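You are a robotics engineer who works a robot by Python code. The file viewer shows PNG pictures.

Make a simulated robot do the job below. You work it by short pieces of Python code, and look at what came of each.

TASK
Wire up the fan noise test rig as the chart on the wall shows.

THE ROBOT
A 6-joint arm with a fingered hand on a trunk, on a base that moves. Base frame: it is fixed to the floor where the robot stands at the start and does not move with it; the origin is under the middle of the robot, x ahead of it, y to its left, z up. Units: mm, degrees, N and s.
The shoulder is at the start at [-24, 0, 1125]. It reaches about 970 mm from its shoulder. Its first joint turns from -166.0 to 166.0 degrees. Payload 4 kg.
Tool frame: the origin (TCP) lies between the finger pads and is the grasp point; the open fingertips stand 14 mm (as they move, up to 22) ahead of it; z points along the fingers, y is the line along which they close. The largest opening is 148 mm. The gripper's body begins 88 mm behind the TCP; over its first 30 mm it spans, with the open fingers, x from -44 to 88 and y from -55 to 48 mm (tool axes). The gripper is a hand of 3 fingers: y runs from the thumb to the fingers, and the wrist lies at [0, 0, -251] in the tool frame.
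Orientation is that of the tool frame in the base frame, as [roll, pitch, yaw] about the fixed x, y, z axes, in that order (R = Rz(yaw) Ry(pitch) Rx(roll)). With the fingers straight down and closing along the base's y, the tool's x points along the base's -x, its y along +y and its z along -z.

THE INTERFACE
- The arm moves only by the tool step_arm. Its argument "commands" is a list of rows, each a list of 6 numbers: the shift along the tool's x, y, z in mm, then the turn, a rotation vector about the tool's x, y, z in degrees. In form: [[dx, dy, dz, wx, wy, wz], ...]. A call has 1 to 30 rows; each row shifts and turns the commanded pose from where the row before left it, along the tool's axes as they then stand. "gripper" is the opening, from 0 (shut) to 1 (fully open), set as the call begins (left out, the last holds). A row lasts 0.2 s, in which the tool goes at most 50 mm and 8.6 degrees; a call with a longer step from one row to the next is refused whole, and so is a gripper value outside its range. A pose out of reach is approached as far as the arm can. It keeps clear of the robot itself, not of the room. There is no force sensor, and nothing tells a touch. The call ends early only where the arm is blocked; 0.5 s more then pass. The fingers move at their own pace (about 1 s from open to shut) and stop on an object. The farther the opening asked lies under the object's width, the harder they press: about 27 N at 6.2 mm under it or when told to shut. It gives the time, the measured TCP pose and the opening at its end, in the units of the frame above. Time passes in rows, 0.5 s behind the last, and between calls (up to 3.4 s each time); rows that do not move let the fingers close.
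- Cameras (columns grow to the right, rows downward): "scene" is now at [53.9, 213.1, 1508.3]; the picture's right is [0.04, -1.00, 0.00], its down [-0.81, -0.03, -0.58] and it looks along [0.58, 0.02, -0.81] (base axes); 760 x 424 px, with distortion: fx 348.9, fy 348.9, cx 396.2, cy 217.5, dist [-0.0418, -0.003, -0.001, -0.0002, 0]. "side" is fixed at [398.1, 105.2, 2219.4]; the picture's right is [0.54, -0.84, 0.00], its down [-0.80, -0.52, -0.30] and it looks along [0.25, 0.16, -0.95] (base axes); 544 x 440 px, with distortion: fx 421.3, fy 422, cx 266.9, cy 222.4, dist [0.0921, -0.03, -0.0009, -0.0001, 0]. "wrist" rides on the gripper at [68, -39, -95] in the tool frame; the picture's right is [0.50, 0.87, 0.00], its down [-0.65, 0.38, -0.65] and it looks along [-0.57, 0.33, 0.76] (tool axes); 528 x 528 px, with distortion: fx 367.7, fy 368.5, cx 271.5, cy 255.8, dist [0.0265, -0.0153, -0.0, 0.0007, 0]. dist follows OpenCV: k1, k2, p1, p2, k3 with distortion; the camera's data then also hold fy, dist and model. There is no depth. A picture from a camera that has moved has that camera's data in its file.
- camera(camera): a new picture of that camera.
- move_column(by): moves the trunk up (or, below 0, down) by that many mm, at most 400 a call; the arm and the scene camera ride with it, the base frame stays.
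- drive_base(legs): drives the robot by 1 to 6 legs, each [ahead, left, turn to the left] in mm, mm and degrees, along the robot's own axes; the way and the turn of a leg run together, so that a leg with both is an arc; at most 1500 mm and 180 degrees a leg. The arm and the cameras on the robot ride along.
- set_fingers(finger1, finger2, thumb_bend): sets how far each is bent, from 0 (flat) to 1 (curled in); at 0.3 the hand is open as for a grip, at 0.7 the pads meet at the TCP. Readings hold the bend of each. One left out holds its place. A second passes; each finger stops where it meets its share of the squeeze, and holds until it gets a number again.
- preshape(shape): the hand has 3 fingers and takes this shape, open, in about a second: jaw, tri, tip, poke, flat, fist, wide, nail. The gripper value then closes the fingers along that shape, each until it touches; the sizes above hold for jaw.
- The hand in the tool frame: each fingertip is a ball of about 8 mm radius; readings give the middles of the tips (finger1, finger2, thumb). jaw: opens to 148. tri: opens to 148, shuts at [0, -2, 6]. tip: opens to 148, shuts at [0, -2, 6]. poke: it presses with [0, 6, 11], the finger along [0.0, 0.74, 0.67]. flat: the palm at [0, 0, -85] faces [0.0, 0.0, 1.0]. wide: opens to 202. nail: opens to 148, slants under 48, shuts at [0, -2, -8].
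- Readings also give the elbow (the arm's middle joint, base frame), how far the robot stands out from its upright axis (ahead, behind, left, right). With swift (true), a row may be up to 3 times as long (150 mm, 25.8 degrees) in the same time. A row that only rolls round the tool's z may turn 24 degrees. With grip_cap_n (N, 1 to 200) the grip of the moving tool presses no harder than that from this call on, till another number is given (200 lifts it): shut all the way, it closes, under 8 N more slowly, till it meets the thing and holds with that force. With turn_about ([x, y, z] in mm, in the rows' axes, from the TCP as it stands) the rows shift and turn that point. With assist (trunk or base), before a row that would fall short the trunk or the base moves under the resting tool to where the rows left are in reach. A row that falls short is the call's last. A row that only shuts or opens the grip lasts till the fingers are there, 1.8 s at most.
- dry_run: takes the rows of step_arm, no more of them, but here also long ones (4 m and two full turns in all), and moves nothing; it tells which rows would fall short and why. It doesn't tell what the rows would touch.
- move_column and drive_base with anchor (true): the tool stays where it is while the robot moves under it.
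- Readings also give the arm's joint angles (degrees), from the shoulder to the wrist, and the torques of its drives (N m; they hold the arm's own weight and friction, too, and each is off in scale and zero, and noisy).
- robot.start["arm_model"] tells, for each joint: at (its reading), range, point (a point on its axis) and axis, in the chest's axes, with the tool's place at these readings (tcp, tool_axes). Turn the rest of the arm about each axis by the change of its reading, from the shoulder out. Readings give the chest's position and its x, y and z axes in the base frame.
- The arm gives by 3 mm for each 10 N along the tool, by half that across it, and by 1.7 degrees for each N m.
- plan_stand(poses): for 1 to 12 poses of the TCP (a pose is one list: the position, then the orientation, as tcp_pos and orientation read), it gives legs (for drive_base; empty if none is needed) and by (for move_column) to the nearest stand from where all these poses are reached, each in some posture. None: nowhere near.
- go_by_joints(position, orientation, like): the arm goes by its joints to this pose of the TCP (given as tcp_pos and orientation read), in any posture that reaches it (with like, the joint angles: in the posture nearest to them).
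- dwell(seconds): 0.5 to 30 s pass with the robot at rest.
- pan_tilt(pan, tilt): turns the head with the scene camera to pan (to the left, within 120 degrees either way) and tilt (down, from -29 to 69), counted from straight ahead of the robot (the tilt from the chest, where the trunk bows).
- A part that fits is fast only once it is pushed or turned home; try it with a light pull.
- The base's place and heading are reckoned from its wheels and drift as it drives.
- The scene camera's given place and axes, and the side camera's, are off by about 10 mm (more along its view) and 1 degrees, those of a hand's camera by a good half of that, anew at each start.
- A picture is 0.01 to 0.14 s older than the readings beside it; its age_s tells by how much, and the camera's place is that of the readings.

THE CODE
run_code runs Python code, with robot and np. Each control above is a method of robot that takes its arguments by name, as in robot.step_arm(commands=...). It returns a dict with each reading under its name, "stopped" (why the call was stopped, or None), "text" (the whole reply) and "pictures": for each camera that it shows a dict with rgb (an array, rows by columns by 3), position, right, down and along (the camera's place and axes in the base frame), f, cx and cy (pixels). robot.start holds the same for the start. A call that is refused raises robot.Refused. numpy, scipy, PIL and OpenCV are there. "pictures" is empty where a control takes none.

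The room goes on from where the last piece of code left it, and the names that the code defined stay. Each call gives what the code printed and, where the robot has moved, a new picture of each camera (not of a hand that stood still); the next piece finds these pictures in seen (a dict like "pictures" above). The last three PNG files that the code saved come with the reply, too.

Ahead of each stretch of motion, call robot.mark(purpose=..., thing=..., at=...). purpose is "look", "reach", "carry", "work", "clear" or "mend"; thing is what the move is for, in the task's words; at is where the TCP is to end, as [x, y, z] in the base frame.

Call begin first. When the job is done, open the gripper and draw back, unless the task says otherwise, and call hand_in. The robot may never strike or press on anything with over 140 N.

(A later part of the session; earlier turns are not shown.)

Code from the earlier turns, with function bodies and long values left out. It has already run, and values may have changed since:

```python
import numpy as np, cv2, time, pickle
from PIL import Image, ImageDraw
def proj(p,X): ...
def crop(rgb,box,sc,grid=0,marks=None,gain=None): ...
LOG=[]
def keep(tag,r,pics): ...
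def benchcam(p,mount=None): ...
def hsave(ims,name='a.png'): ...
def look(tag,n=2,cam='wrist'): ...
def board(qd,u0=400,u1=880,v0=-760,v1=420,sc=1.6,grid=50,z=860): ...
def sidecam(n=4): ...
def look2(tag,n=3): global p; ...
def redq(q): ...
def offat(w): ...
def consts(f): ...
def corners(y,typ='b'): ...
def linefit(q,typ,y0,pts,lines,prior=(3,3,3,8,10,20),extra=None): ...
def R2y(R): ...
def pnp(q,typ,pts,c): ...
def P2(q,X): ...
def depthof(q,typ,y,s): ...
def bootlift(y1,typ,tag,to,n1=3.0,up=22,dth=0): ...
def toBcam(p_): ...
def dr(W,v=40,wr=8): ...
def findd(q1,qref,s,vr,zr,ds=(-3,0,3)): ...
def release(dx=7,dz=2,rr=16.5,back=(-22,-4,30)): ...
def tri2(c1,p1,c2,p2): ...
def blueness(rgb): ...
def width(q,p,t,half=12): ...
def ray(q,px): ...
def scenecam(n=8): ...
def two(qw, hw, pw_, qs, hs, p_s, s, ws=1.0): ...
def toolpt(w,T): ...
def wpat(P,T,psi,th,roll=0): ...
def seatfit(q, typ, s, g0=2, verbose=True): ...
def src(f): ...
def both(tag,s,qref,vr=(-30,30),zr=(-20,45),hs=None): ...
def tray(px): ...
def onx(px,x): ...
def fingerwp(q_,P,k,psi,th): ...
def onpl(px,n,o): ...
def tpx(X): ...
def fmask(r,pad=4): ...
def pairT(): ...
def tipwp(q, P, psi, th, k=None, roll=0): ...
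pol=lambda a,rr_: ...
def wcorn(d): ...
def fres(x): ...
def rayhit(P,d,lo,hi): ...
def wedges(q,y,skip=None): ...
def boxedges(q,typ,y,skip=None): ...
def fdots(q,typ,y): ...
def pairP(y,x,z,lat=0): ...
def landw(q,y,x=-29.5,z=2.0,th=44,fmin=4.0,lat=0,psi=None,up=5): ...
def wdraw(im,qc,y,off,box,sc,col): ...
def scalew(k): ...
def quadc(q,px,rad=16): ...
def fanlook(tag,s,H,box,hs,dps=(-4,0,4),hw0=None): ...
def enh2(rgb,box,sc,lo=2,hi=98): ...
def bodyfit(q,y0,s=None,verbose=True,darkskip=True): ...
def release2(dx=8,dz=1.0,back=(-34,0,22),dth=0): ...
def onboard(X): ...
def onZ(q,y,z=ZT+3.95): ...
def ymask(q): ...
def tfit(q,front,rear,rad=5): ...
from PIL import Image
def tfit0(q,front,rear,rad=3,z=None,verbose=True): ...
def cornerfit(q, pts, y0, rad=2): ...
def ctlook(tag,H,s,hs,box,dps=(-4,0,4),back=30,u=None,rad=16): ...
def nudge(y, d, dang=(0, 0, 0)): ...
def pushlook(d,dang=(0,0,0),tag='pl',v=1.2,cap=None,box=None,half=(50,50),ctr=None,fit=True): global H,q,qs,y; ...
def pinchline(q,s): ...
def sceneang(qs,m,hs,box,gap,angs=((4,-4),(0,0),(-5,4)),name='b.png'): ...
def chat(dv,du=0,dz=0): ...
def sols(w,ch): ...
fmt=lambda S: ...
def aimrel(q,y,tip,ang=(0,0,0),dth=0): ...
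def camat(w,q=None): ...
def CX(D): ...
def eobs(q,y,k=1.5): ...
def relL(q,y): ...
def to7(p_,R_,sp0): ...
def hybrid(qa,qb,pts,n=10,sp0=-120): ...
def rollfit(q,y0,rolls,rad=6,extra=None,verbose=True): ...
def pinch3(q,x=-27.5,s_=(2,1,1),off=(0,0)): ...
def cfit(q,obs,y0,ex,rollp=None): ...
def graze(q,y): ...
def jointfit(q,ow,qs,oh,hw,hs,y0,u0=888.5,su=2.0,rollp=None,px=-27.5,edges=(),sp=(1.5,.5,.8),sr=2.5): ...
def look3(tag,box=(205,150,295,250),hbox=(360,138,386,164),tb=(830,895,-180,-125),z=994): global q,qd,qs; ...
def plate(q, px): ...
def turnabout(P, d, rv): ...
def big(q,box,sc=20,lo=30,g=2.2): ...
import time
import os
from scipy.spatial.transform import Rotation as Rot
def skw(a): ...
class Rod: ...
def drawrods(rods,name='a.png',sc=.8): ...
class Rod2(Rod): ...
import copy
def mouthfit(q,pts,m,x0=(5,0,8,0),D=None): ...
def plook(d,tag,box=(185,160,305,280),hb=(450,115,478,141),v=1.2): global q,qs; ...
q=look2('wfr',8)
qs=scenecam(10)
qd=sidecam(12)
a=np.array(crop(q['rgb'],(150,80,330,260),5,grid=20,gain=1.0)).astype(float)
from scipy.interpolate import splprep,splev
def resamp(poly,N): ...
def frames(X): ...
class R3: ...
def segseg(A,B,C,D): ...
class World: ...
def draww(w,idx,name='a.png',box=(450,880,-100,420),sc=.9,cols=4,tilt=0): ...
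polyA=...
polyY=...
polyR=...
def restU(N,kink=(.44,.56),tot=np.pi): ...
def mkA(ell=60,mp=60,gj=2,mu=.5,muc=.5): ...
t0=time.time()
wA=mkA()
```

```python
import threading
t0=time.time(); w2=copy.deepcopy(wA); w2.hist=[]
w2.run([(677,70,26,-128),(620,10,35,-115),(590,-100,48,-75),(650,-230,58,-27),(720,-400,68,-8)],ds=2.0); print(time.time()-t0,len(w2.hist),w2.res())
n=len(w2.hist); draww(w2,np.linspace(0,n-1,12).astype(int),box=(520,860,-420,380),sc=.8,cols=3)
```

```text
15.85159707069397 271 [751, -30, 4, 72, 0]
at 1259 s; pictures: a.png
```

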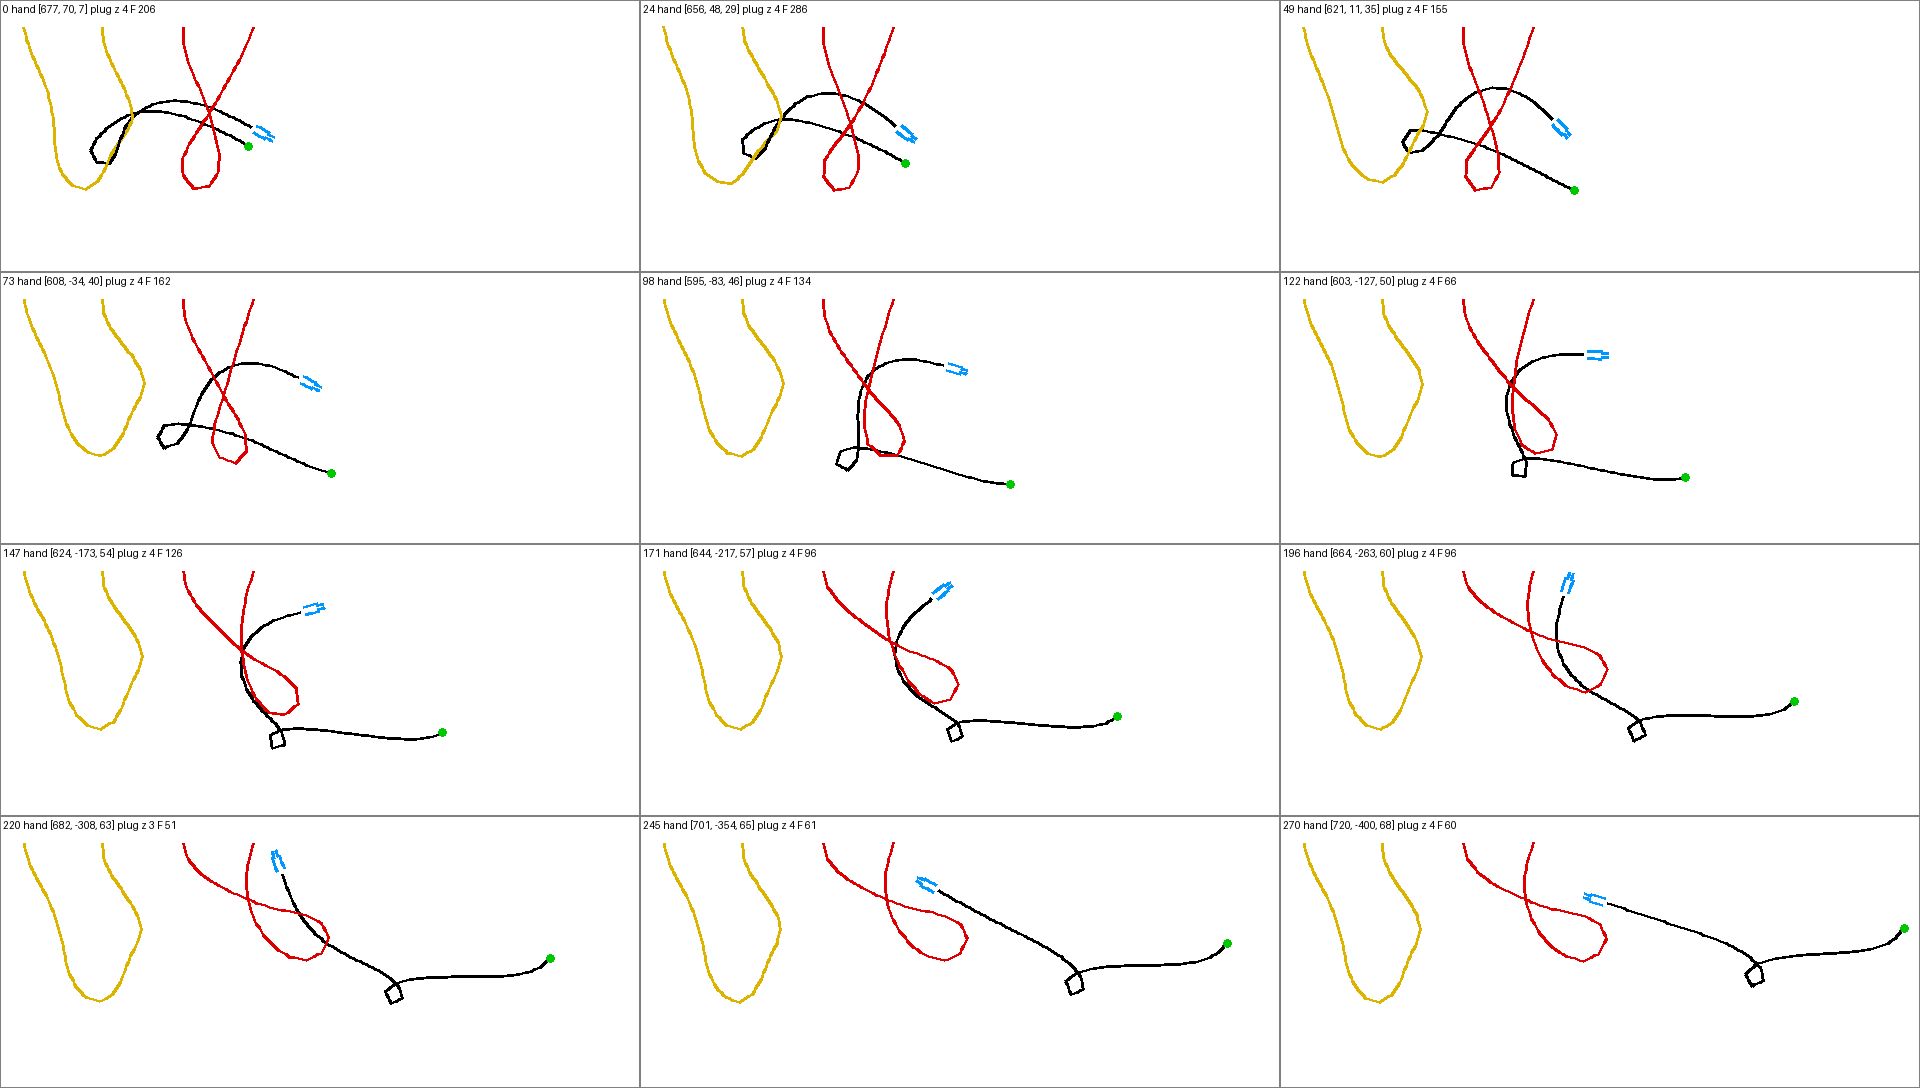

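```python
def link(w,P,k=1):
    # signed count of passes of the black cord through the ring of cord k (closed behind the boxes)
    A=P[:w.rods[0].N+1]; A=np.r_[A,P[w.po[1]-1][None]]; B=P[w.po[k]:w.po[k]+w.rods[k].N+1]; B=np.r_[B,[B[-1]+[60,0,0],B[0]+[60,0,0]],B[:1]]; n=0
    for a,b in zip(A[:-1],A[1:]):
        u=b-a; v=B[1:]-B[:-1]; ww=B[:-1]-a; den=u[0]*v[:,1]-u[1]*v[:,0]+1e-12; s_=(ww[:,0]*v[:,1]-ww[:,1]*v[:,0])/den; t=(ww[:,0]*u[1]-ww[:,1]*u[0])/den
        for j in np.where((s_>=0)&(s_<1)&(t>=0)&(t<1))[0]:
            if a[2]+s_[j]*u[2]<B[j,2]+t[j]*v[j,2]: n+=np.sign(den[j])
    return int(n)
print([link(w2,w2.hist[i][0]) for i in range(0,60,3)],[int(w2.hist[i][2]) for i in range(15,45)])
draww(w2,range(24,42,2),box=(630,760,150,290),sc=4,cols=3)
```

```text
[-1, -1, -1, -1, -1, -1, -1, -1, -1, -1, -1, -1, -1, 0, 0, 0, 0, 0, 0, 0] [269, 297, 300, 299, 305, 311, 317, 310, 298, 286, 276, 278, 292, 307, 327, 347, 370, 375, 387, 399, 413, 426, 461, 124, 131, 177, 217, 214, 215, 213]
at 1259 s; pictures: a.png
```

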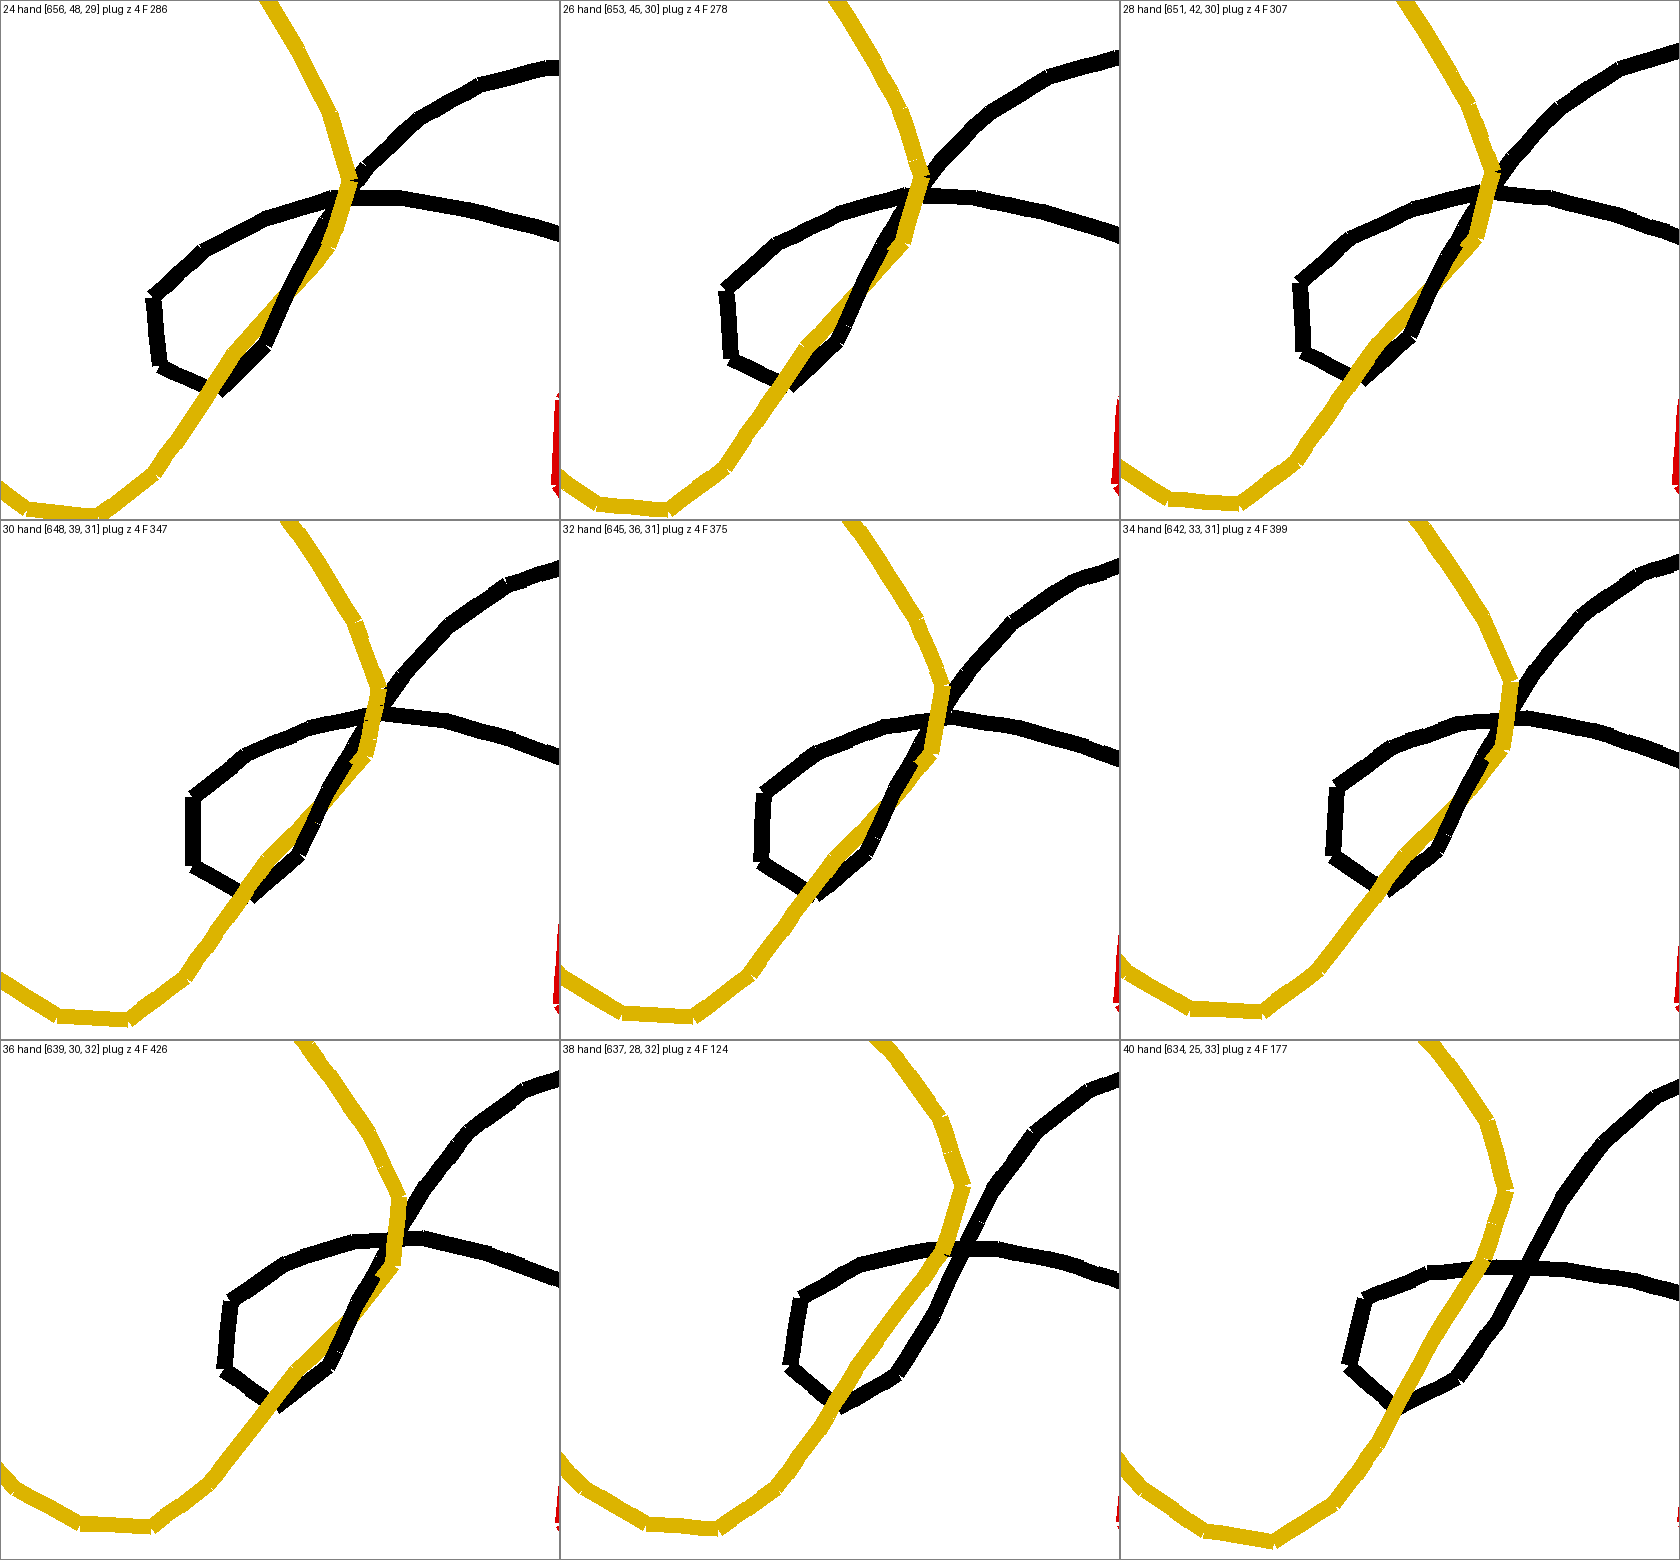

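```python
World.kc=1500.
wA=mkA(); wA.hist=[]
t0=time.time(); w2=copy.deepcopy(wA)
w2.run([(677,70,26,-128),(620,10,35,-115),(590,-100,48,-75),(650,-230,58,-27),(720,-400,68,-8)],ds=1.5); print(time.time()-t0,len(w2.hist),w2.res())
n=len(w2.hist); print([link(w2,w2.hist[i][0]) for i in range(0,n,12)],[int(w2.hist[i][2]) for i in range(0,n,12)]); draww(w2,np.linspace(0,n-1,12).astype(int),box=(520,860,-420,380),sc=.8,cols=3)
w3=copy.deepcopy(wA)
w3.run([(677,70,26,-128),(600,60,40,-128),(560,130,70,-128),(600,210,250,-120),(640,240,520,-110)],ds=1.5); print(time.time()-t0,len(w3.hist),w3.res())
n=len(w3.hist); print([link(w3,w3.hist[i][0]) for i in range(0,n,12)],[int(w3.hist[i][2]) for i in range(0,n,12)]); draww(w3,np.linspace(0,n-1,16).astype(int),'b.png',box=(520,860,-20,400),sc=1.1,cols=4)
```

```text
22.961817502975464 362 [785, -101, 4, 36, 0]
[-1, -1, -1, -1, -1, -1, -1, -1, -1, -1, -1, 0, 0, 0, 0, 0, 0, 0, 0, 0, 0, 0, 0, 0, 0, 0, 0, 0, 0, 0, 0] [267, 268, 378, 496, 741, 948, 1126, 1083, 1842, 2386, 2895, 203, 263, 188, 150, 126, 90, 87, 85, 83, 81, 68, 55, 78, 77, 75, 74, 72, 69, 67, 64]
59.17350625991821 439 [675, 183, 51, -89, 180]
[-1, -1, -1, -1, -1, -1, -1, -1, -1, -1, -1, -1, -1, -1, -1, -1, -1, -1, -1, -1, -1, -1, -1, -1, -1, -1, -1, -1, 0, 0, 0, 0, 0, 0, 0, 0, 0] [267, 268, 345, 401, 706, 848, 710, 621, 581, 545, 631, 575, 583, 585, 570, 590, 736, 444, 666, 771, 844, 822, 1157, 1245, 1223, 1451, 1987, 4177, 4588, 141, 164, 282, 126, 168, 235, 187, 225]
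at 1259 s; pictures: a.png, b.png
```

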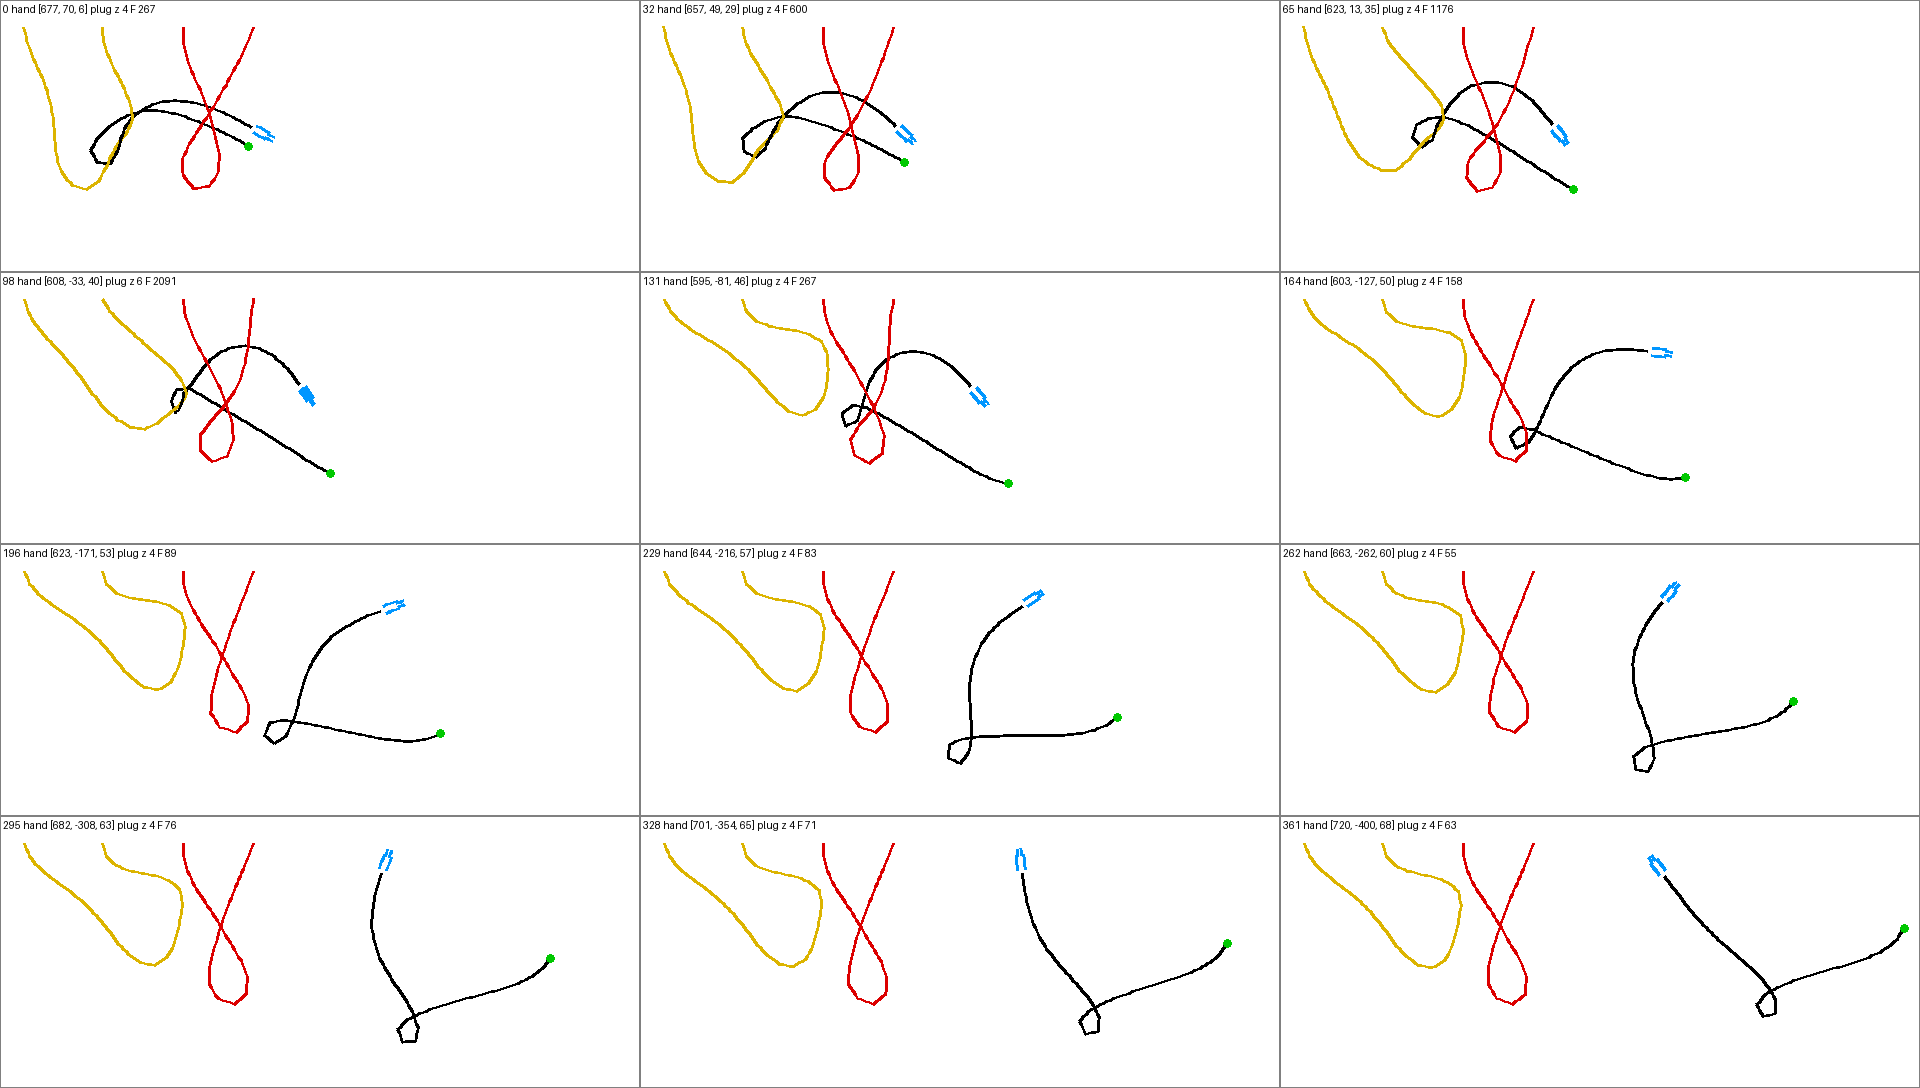

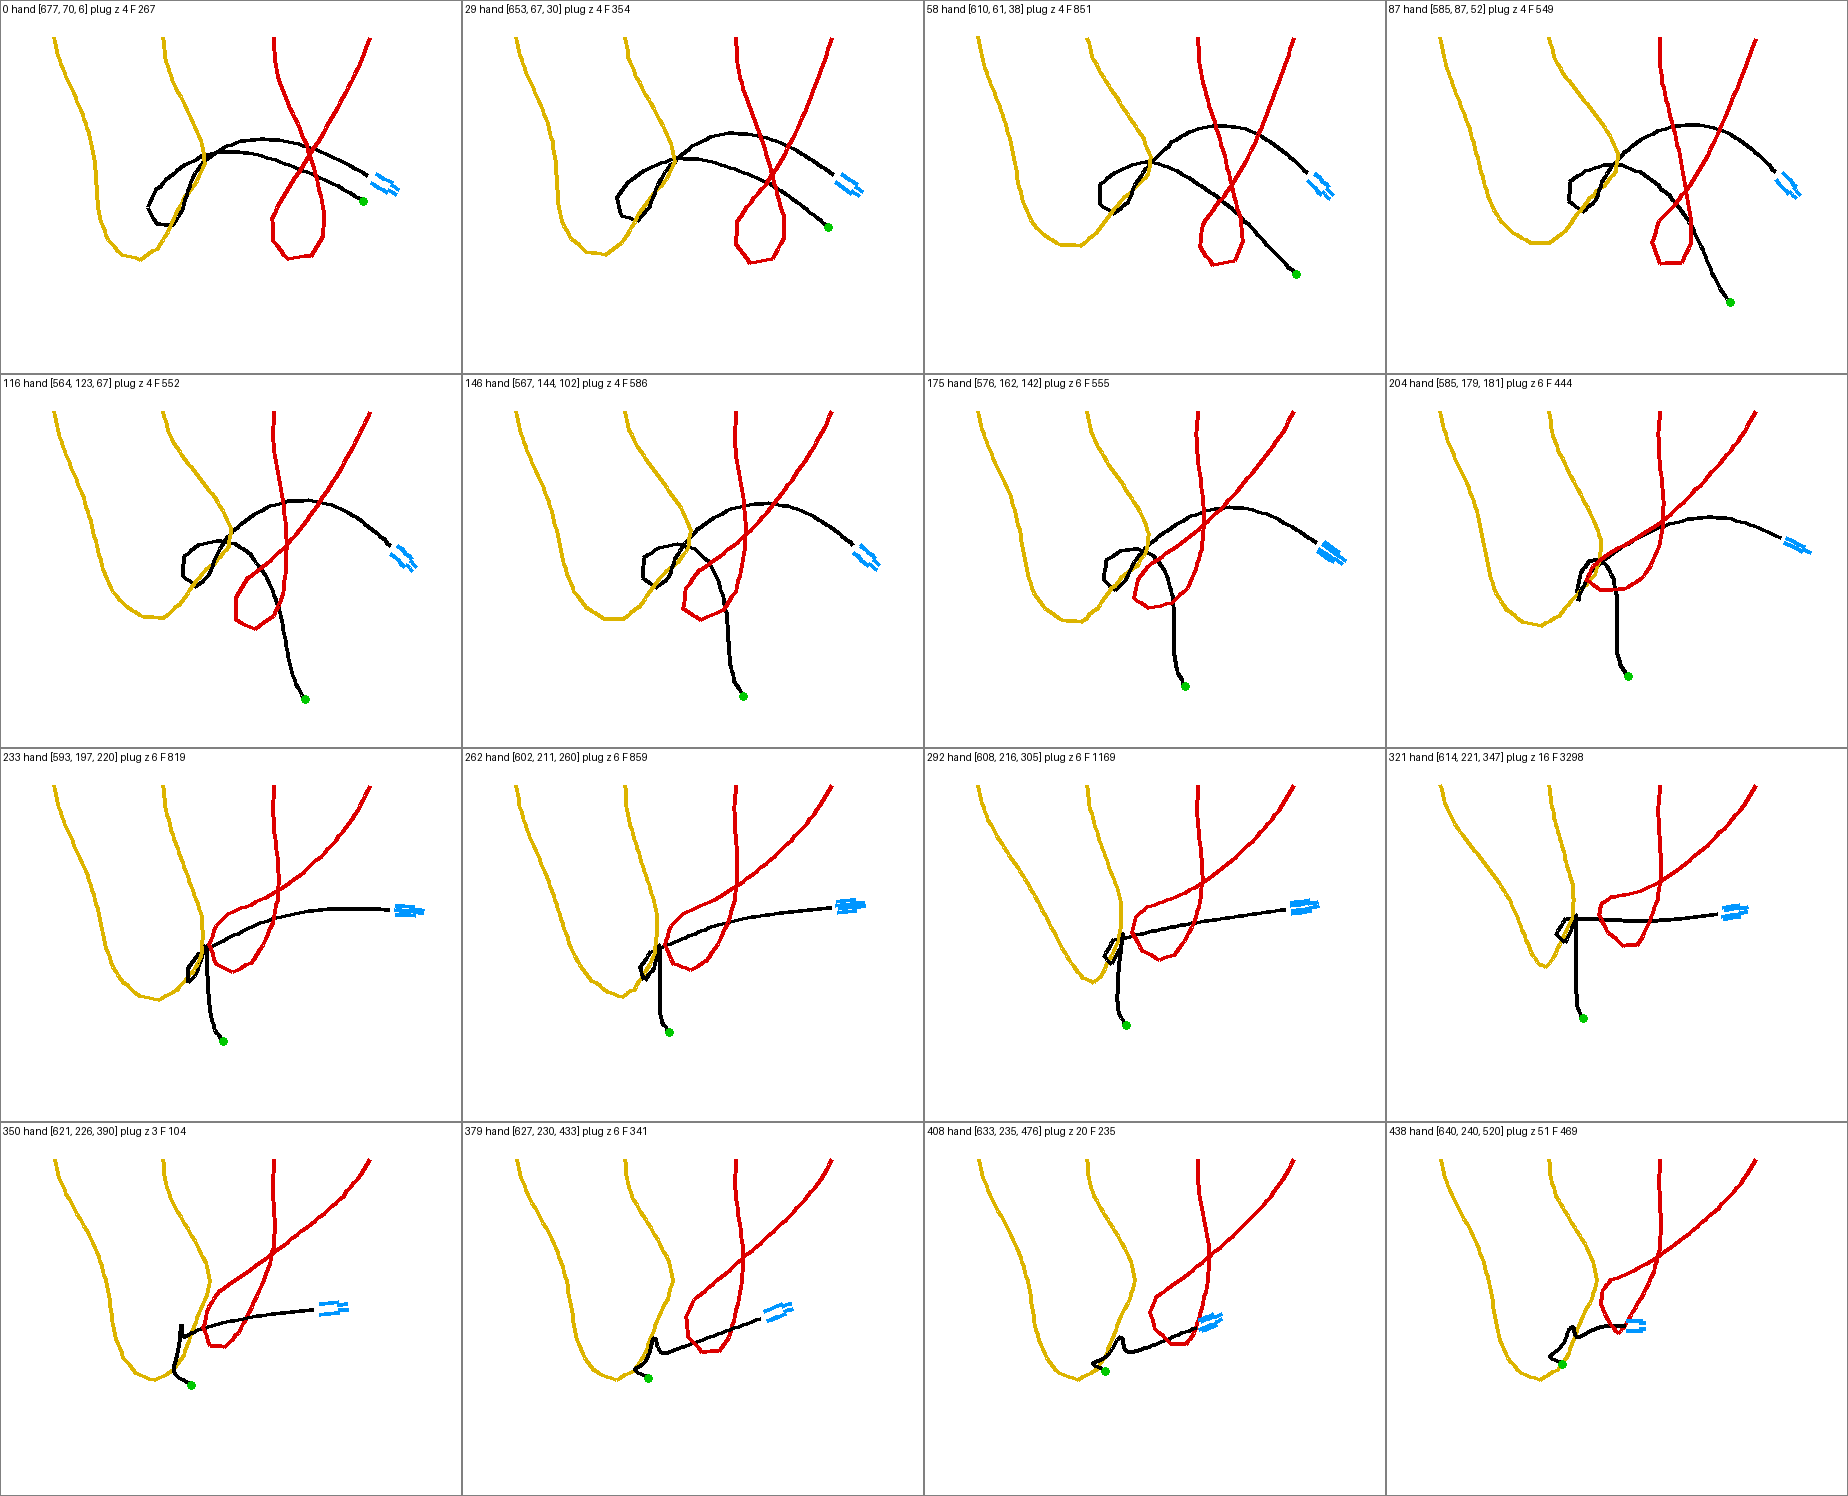

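```python
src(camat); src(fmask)
mk=q['mask']>0; a_=q['rgb'].astype(int)
Image.fromarray(np.where(mk[...,None],q['rgb']//2,q['rgb']).astype(np.uint8)).save('a.png')
X=np.array([[717,195,862],[715,212,862],[688,222,862],[652,238,862.]])
for w in [(680,-20,1000,-30,52,0),(680,30,990,-50,50,0),(680,80,980,-70,48,0),(680,110,960,-90,46,0),(680,100,940,-110,44,0),(684,82,908,-125,42,0),(700,120,950,-125,42,0),(690,150,960,-80,46,0),(680,170,960,-60,46,0),(660,130,950,-40,46,0),(670,200,950,-70,46,0)]:
    c=camat(np.r_[w,-120.]); U=proj(c,X); print(w,np.round(U).astype(int).tolist(),np.round(np.linalg.norm(X[0]-c['position'])),[int(mk[int(np.clip(v,0,527)),int(np.clip(u,0,527))]) for u,v in U])
```

```text
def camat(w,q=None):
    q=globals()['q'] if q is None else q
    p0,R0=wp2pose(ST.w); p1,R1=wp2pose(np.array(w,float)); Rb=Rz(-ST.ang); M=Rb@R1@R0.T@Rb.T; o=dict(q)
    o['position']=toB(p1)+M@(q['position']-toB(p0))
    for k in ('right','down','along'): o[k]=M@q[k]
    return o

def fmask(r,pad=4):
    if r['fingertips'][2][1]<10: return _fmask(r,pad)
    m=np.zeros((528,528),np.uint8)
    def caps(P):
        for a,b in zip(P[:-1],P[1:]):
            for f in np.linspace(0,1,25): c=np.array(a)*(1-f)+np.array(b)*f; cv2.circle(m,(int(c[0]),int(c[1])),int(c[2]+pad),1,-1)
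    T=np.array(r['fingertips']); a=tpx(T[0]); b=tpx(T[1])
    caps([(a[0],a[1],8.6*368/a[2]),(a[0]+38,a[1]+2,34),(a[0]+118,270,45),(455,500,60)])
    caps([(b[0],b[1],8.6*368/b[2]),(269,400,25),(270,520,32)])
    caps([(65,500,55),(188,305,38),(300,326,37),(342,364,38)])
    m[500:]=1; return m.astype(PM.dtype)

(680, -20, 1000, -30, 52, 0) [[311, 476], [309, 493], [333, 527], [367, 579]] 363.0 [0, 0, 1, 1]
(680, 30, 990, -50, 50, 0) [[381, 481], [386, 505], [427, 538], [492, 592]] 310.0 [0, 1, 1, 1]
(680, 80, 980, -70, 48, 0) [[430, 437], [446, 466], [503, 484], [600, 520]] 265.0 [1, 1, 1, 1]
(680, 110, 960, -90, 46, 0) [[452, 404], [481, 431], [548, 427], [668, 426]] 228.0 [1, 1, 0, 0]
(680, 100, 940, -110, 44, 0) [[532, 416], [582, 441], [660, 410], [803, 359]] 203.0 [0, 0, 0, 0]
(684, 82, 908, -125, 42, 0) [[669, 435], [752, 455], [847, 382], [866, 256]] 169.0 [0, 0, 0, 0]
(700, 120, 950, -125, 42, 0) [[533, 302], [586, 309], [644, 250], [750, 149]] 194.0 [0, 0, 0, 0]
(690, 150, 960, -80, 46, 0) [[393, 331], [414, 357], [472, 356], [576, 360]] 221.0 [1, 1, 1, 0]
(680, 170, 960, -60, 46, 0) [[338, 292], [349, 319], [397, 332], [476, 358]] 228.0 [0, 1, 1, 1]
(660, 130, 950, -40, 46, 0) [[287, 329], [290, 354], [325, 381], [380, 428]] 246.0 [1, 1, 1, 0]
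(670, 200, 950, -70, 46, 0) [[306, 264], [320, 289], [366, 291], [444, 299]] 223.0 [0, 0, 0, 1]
at 1259 s; pictures: a.png
```

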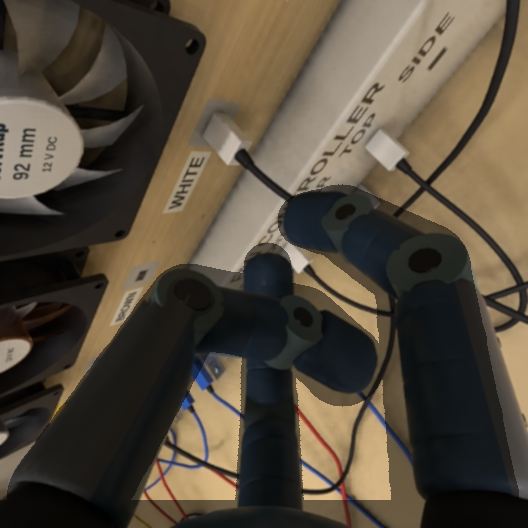

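```python
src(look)
import glob; fs=sorted(glob.glob('*.png')+glob.glob('*.npy')+glob.glob('*.pkl'),key=os.path.getmtime); print(len(fs),fs[-90:])
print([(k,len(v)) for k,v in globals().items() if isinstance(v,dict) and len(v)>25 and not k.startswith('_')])
best=[]
for u_ in range(620,721,20):
  for v_ in range(40,181,20):
    for z_ in (920,935,950,970):
      for ps in (-30,-45,-60,-75,-90):
        c=camat(np.array([u_,v_,z_,ps,46,0,-120.])); U=proj(c,np.array([[722,175,861],[717,195,862],[715,212,862],[700,218,862]]))
        if (U[:,0]>310).all() and (U[:,0]<385).all() and (U[:,1]>408).all() and (U[:,1]<503).all(): best.append((round(np.linalg.norm(X[0]-c['position'])),u_,v_,z_,ps))
print(sorted(best)[:25])
```

```text
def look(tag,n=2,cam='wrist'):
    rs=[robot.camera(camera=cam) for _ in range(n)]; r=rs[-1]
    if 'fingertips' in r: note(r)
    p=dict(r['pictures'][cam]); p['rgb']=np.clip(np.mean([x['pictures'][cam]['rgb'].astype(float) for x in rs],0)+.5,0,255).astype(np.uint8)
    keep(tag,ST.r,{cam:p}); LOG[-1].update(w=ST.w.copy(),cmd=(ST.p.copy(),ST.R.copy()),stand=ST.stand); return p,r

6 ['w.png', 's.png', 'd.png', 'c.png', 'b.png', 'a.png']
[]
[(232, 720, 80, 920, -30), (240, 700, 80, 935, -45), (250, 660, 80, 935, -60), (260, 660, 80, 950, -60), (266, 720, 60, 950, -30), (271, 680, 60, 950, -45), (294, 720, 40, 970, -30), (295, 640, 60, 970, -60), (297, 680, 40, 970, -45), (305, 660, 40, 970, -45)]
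at 1259 s; pictures: none, as the robot has not moved
```

```python
print(len(LOG),LOG[-1].keys()); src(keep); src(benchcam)
out=[]
for i,e in enumerate(LOG):
    try:
        if 'w' not in e: continue
        p_=e['pics']['wrist'] if 'pics' in e else e['wrist']
        c=benchcam(p_); d=X[1]-c['position']
        if d@c['along']<50: continue
        U=proj(c,X[1:2])[0]
        if 10<U[0]<518 and 10<U[1]<505 and np.linalg.norm(d)<420: out.append((i,e['tag'],e['stand'],round(np.linalg.norm(d)),np.round(U).astype(int).tolist(),int(mk[int(U[1]),int(U[0])])))
    except Exception as ex: err=ex
print(out[-60:])
```

```text
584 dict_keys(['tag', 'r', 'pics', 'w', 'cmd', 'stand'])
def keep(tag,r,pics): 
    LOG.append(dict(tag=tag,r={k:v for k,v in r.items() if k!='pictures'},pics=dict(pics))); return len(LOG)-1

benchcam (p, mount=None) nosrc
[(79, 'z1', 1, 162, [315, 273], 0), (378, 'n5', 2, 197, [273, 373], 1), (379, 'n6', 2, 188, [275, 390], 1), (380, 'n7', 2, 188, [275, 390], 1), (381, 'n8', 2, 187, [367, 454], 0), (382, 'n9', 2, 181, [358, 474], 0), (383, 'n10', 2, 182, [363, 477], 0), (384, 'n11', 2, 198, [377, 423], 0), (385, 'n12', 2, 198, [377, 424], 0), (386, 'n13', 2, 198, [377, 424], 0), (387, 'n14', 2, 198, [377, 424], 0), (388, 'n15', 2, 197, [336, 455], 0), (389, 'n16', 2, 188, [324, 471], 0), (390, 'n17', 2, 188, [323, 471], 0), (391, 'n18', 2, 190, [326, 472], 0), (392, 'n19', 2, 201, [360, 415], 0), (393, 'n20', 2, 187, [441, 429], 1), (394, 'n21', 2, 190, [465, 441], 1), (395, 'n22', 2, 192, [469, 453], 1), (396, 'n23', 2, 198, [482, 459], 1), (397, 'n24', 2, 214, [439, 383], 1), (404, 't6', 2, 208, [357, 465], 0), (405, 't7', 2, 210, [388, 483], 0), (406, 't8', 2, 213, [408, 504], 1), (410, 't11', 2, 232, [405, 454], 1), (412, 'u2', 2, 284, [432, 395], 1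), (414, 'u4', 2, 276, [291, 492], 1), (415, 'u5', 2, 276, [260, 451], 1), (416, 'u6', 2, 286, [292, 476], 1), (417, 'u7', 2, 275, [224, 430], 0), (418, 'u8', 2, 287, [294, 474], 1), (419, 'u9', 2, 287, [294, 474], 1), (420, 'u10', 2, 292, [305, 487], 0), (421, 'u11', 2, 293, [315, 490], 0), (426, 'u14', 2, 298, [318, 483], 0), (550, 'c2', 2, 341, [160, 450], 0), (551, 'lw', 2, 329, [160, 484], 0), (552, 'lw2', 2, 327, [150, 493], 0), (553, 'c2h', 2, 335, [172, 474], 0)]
at 1259 s; pictures: none, as the robot has not moved
```

```python
ims=[]
for i in (392,404,405,417,421,426,551,553):
    e=LOG[i]; c=benchcam(e['pics']['wrist']); U=proj(c,X[1:2])[0].astype(int); x0=int(np.clip(U[0]-60,0,408)); y0=int(np.clip(U[1]-60,0,408))
    im=crop(e['pics']['wrist']['rgb'],(x0,y0,x0+120,y0+120),4,gain=1.0); a=np.array(im).astype(float)/255; im=Image.fromarray((a**.6*255).astype(np.uint8)); ImageDraw.Draw(im).text((3,3),'%d %s t=%s'%(i,e['tag'],e['r'].get('time')),fill='blue'); ims.append(np.array(im))
Image.fromarray(np.vstack([np.hstack(ims[:4]),np.hstack(ims[4:])])).save('a.png')
```

```text
at 1259 s; pictures: a.png
```

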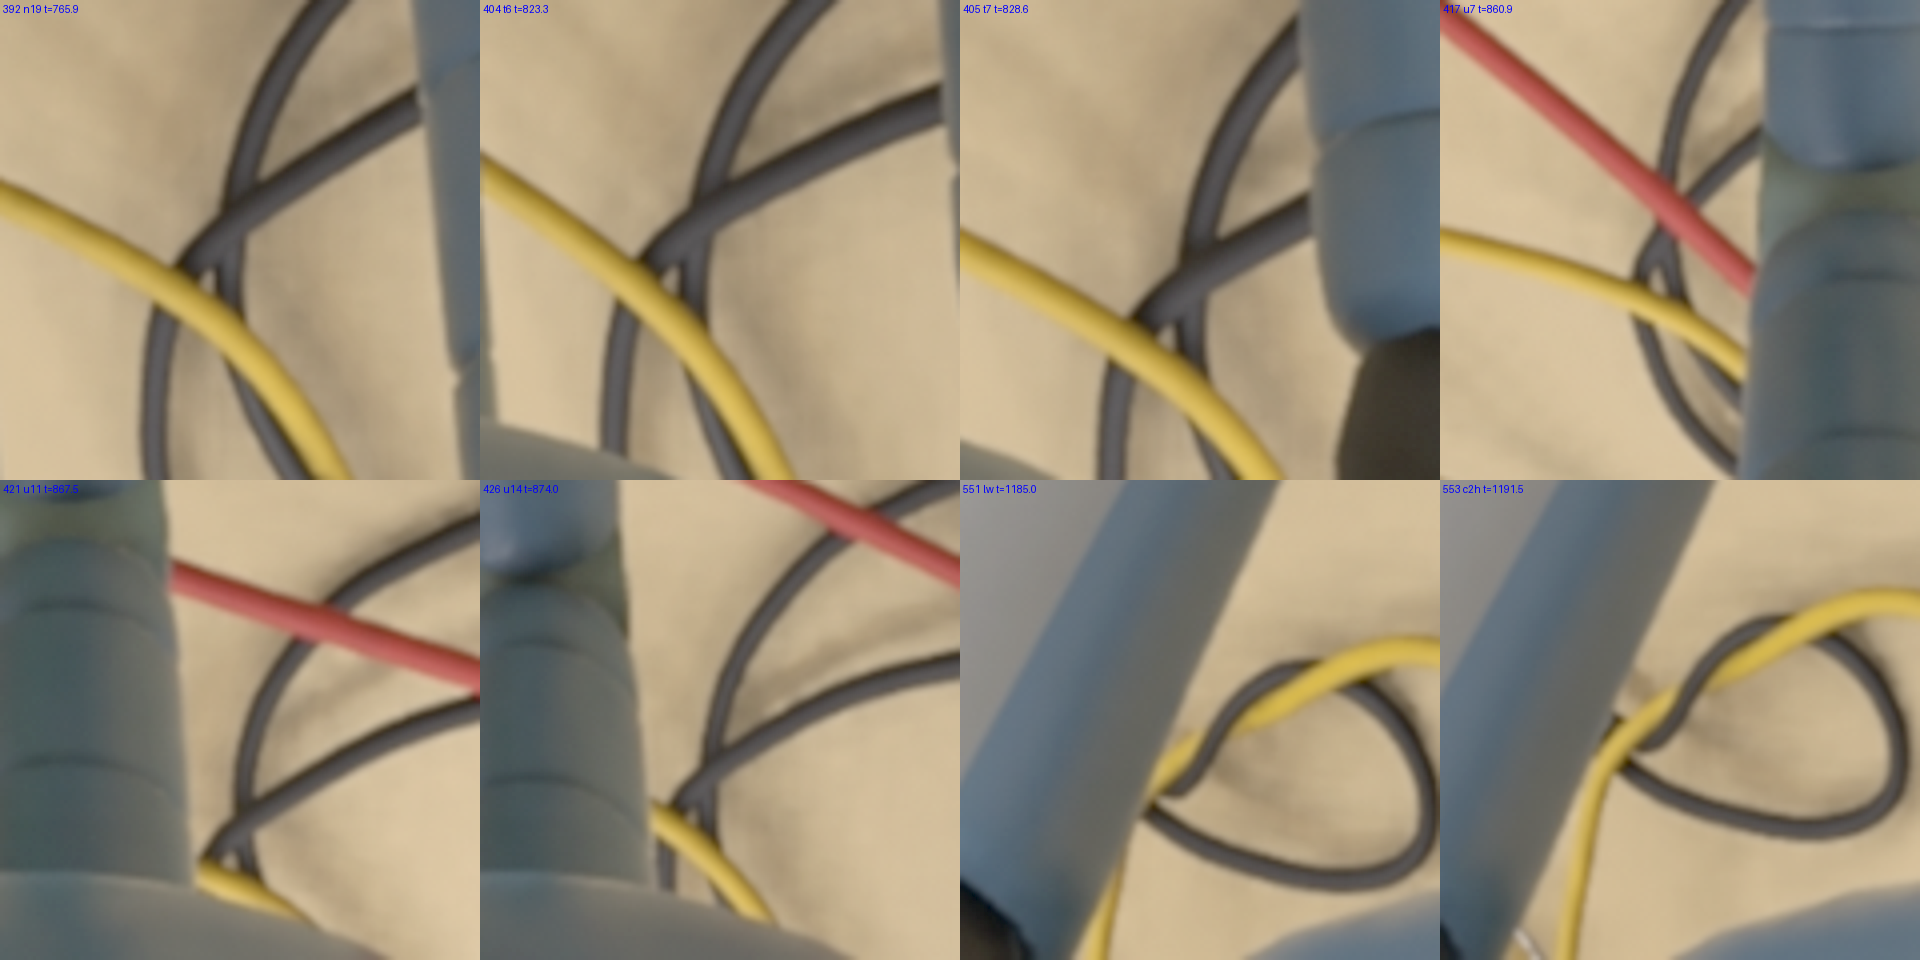

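```python
def run2(w,W,ds=1.5):
    r=w.rods[0]; e=w.res(); W=np.array([list(w.P[r.N])+[e[3]]]+[list(x) for x in W],float)
    for a,b in zip(W[:-1],W[1:]):
        n=int(max(np.linalg.norm(b[:3]-a[:3])/ds,abs(b[3]-a[3])/1.5,1))
        for f in np.arange(1,n+1)/n:
            x=a+(b-a)*f; r.tgt=(x[:3],Rot.from_euler('z',x[3],degrees=True).as_matrix()); w.step()
    r.tgt=None
    for k in range(8): w.step()
    return w
def rep(w,i0=0,st=12):
    n=len(w.hist); print(n,w.res(),'link',''.join(str(abs(link(w,w.hist[i][0]))) for i in range(i0,n,st)),[int(w.hist[i][2]) for i in range(i0,n,st)])
t0=time.time(); w4=copy.deepcopy(wA)
w4.run([(677,70,26,-128),(738,48,26,-100),(738,48,4.5,-100)],ds=1.5); n1=len(w4.hist); rep(w4)
run2(w4,[(701,66,26,-125),(772,64,26,-85),(772,64,5,-85)]); n2=len(w4.hist); rep(w4,n1)
w5=copy.deepcopy(w4); w5.run([(738,48,26,-100),(660,20,35,-115),(600,-60,45,-95),(590,-160,52,-60),(650,-260,58,-27),(720,-400,68,-8)]); rep(w5,n2); print(time.time()-t0)
n=len(w5.hist); draww(w5,[n1-1,n2-1]+list(np.linspace(n2+30,n-1,13).astype(int)),box=(540,860,-320,380),sc=.9,cols=3)
```

```text
71 [704, 60, 4, -127, 0] link 111111 [267, 268, 260, 274, 326, 293]
155 [765, 59, 5, -67, 0] link 1111111 [272, 265, 281, 284, 300, 309, 288]
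514 [785, 34, 4, 63, 0] link 111111111111111111111110000000 [285, 278, 266, 267, 317, 476, 858, 997, 638, 217, 246, 356, 564, 1323, 1092, 1474, 2099, 1980, 1669, 2329, 2494, 1979, 2809, 162, 54, 53, 52, 52, 52, 52]
47.285237312316895
at 1259 s; pictures: a.png
```

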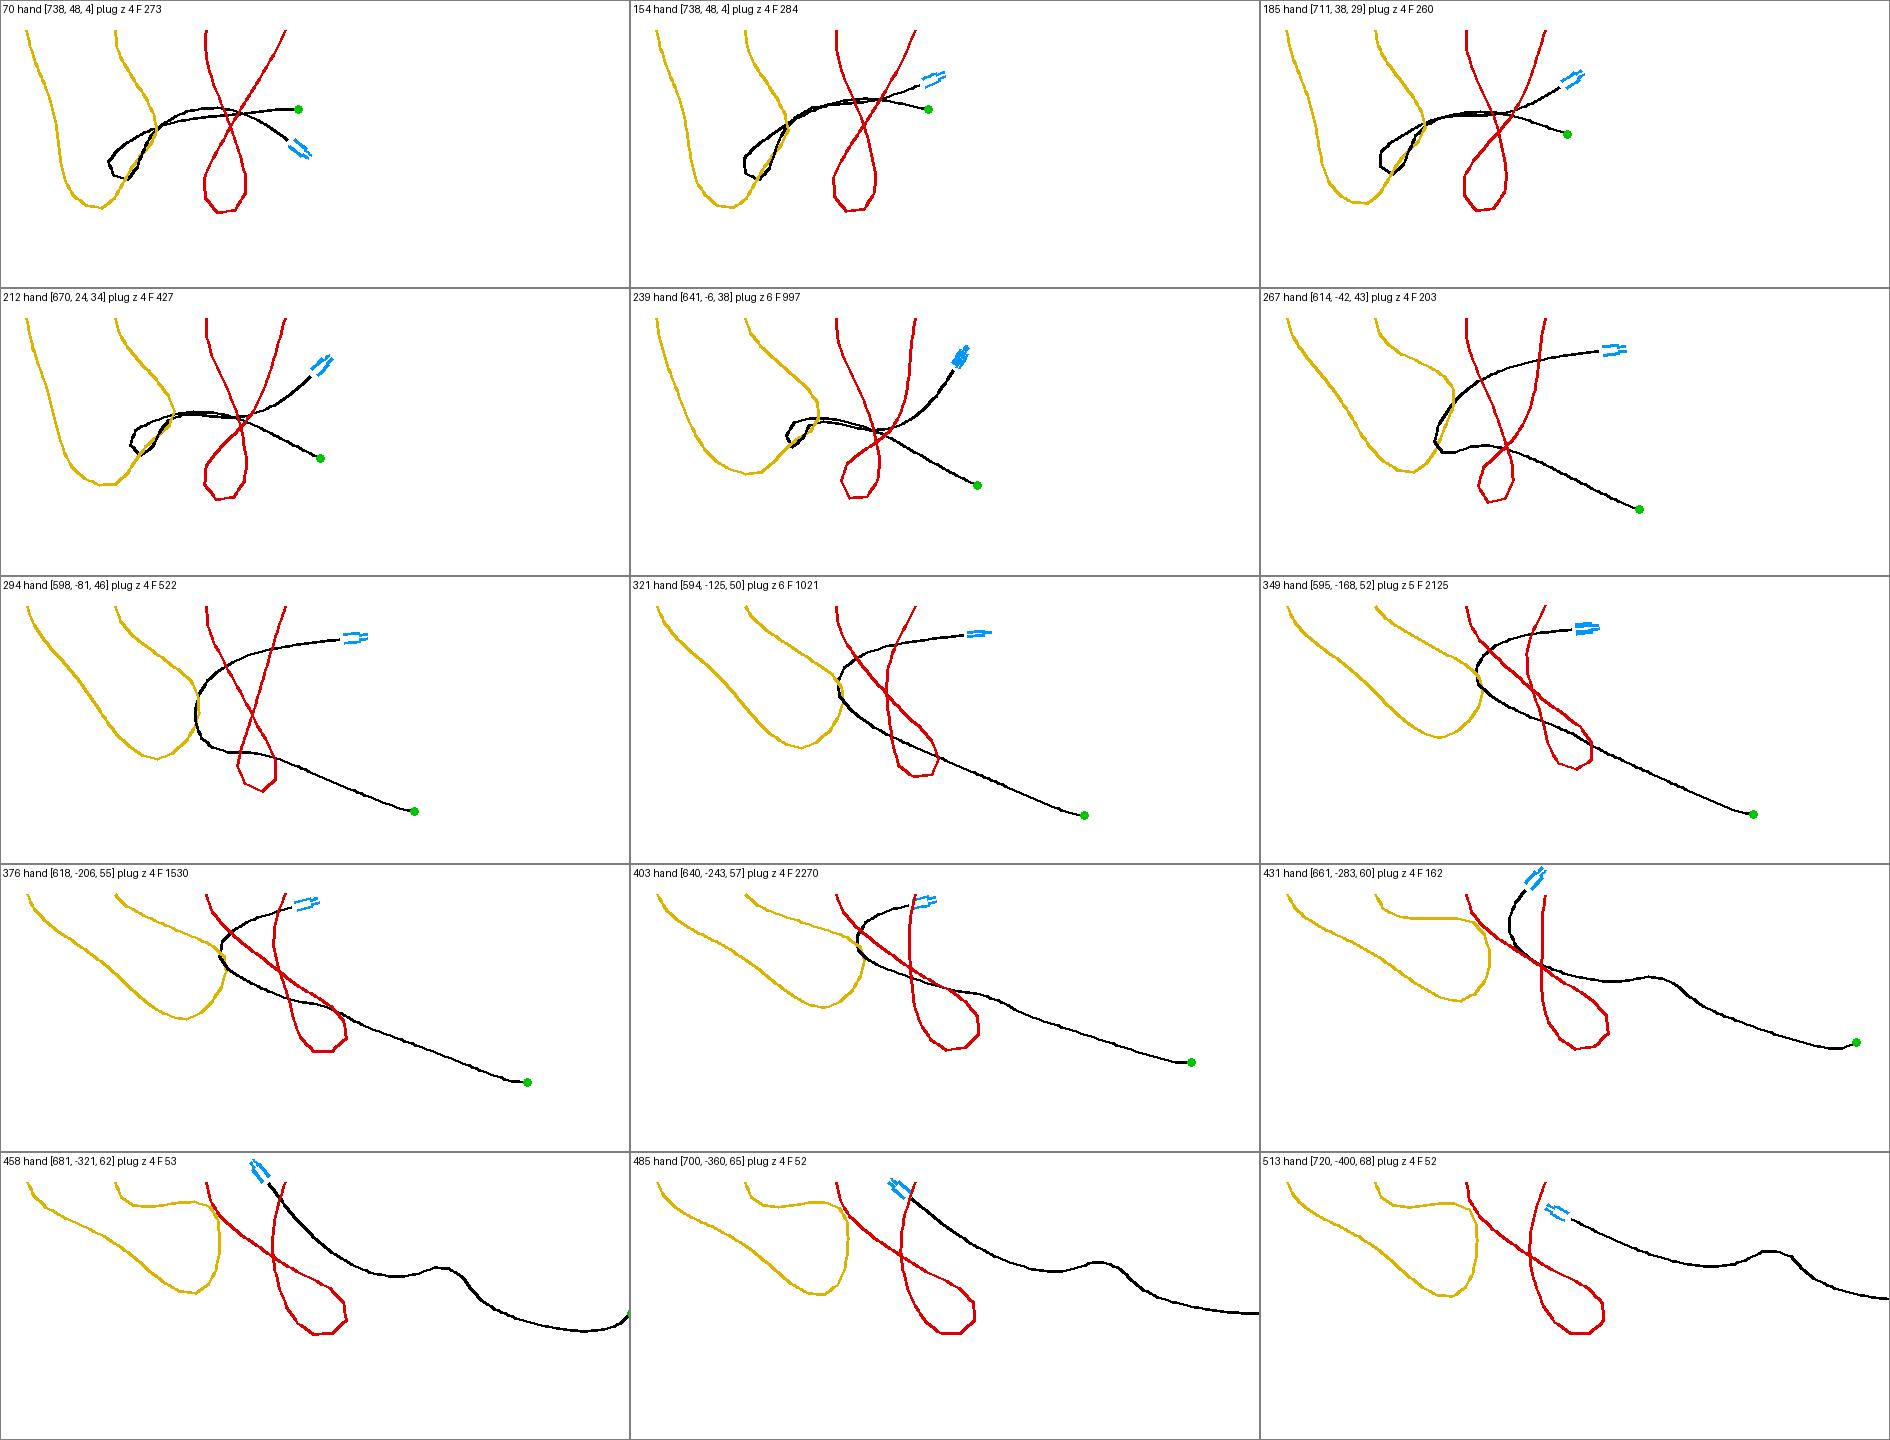

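```python
t0=time.time(); w6=copy.deepcopy(wA)
w6.run([(677,70,22,-128),(745,45,22,-95),(765,-50,18,-85),(660,-60,18,-105),(540,0,18,-125),(480,120,18,-128)],ds=1.5); rep(w6); print(time.time()-t0)
n=len(w6.hist); draww(w6,list(np.linspace(55,n-1,15).astype(int)),box=(460,860,-120,380),sc=.78,cols=5)
draww(w6,list(np.linspace(70,160,8).astype(int)),'b.png',box=(620,790,90,290),sc=2.4,cols=4)
```

```text
371 [721, -20, 7, -105, -61] link 1111111111111111111111111111111 [266, 266, 262, 277, 326, 325, 320, 357, 435, 528, 911, 753, 868, 723, 733, 813, 1320, 1405, 1515, 1731, 2199, 2777, 1548, 1488, 1591, 1618, 1614, 1677, 1687, 1704, 1707]
32.151755571365356
at 1259 s; pictures: a.png, b.png
```

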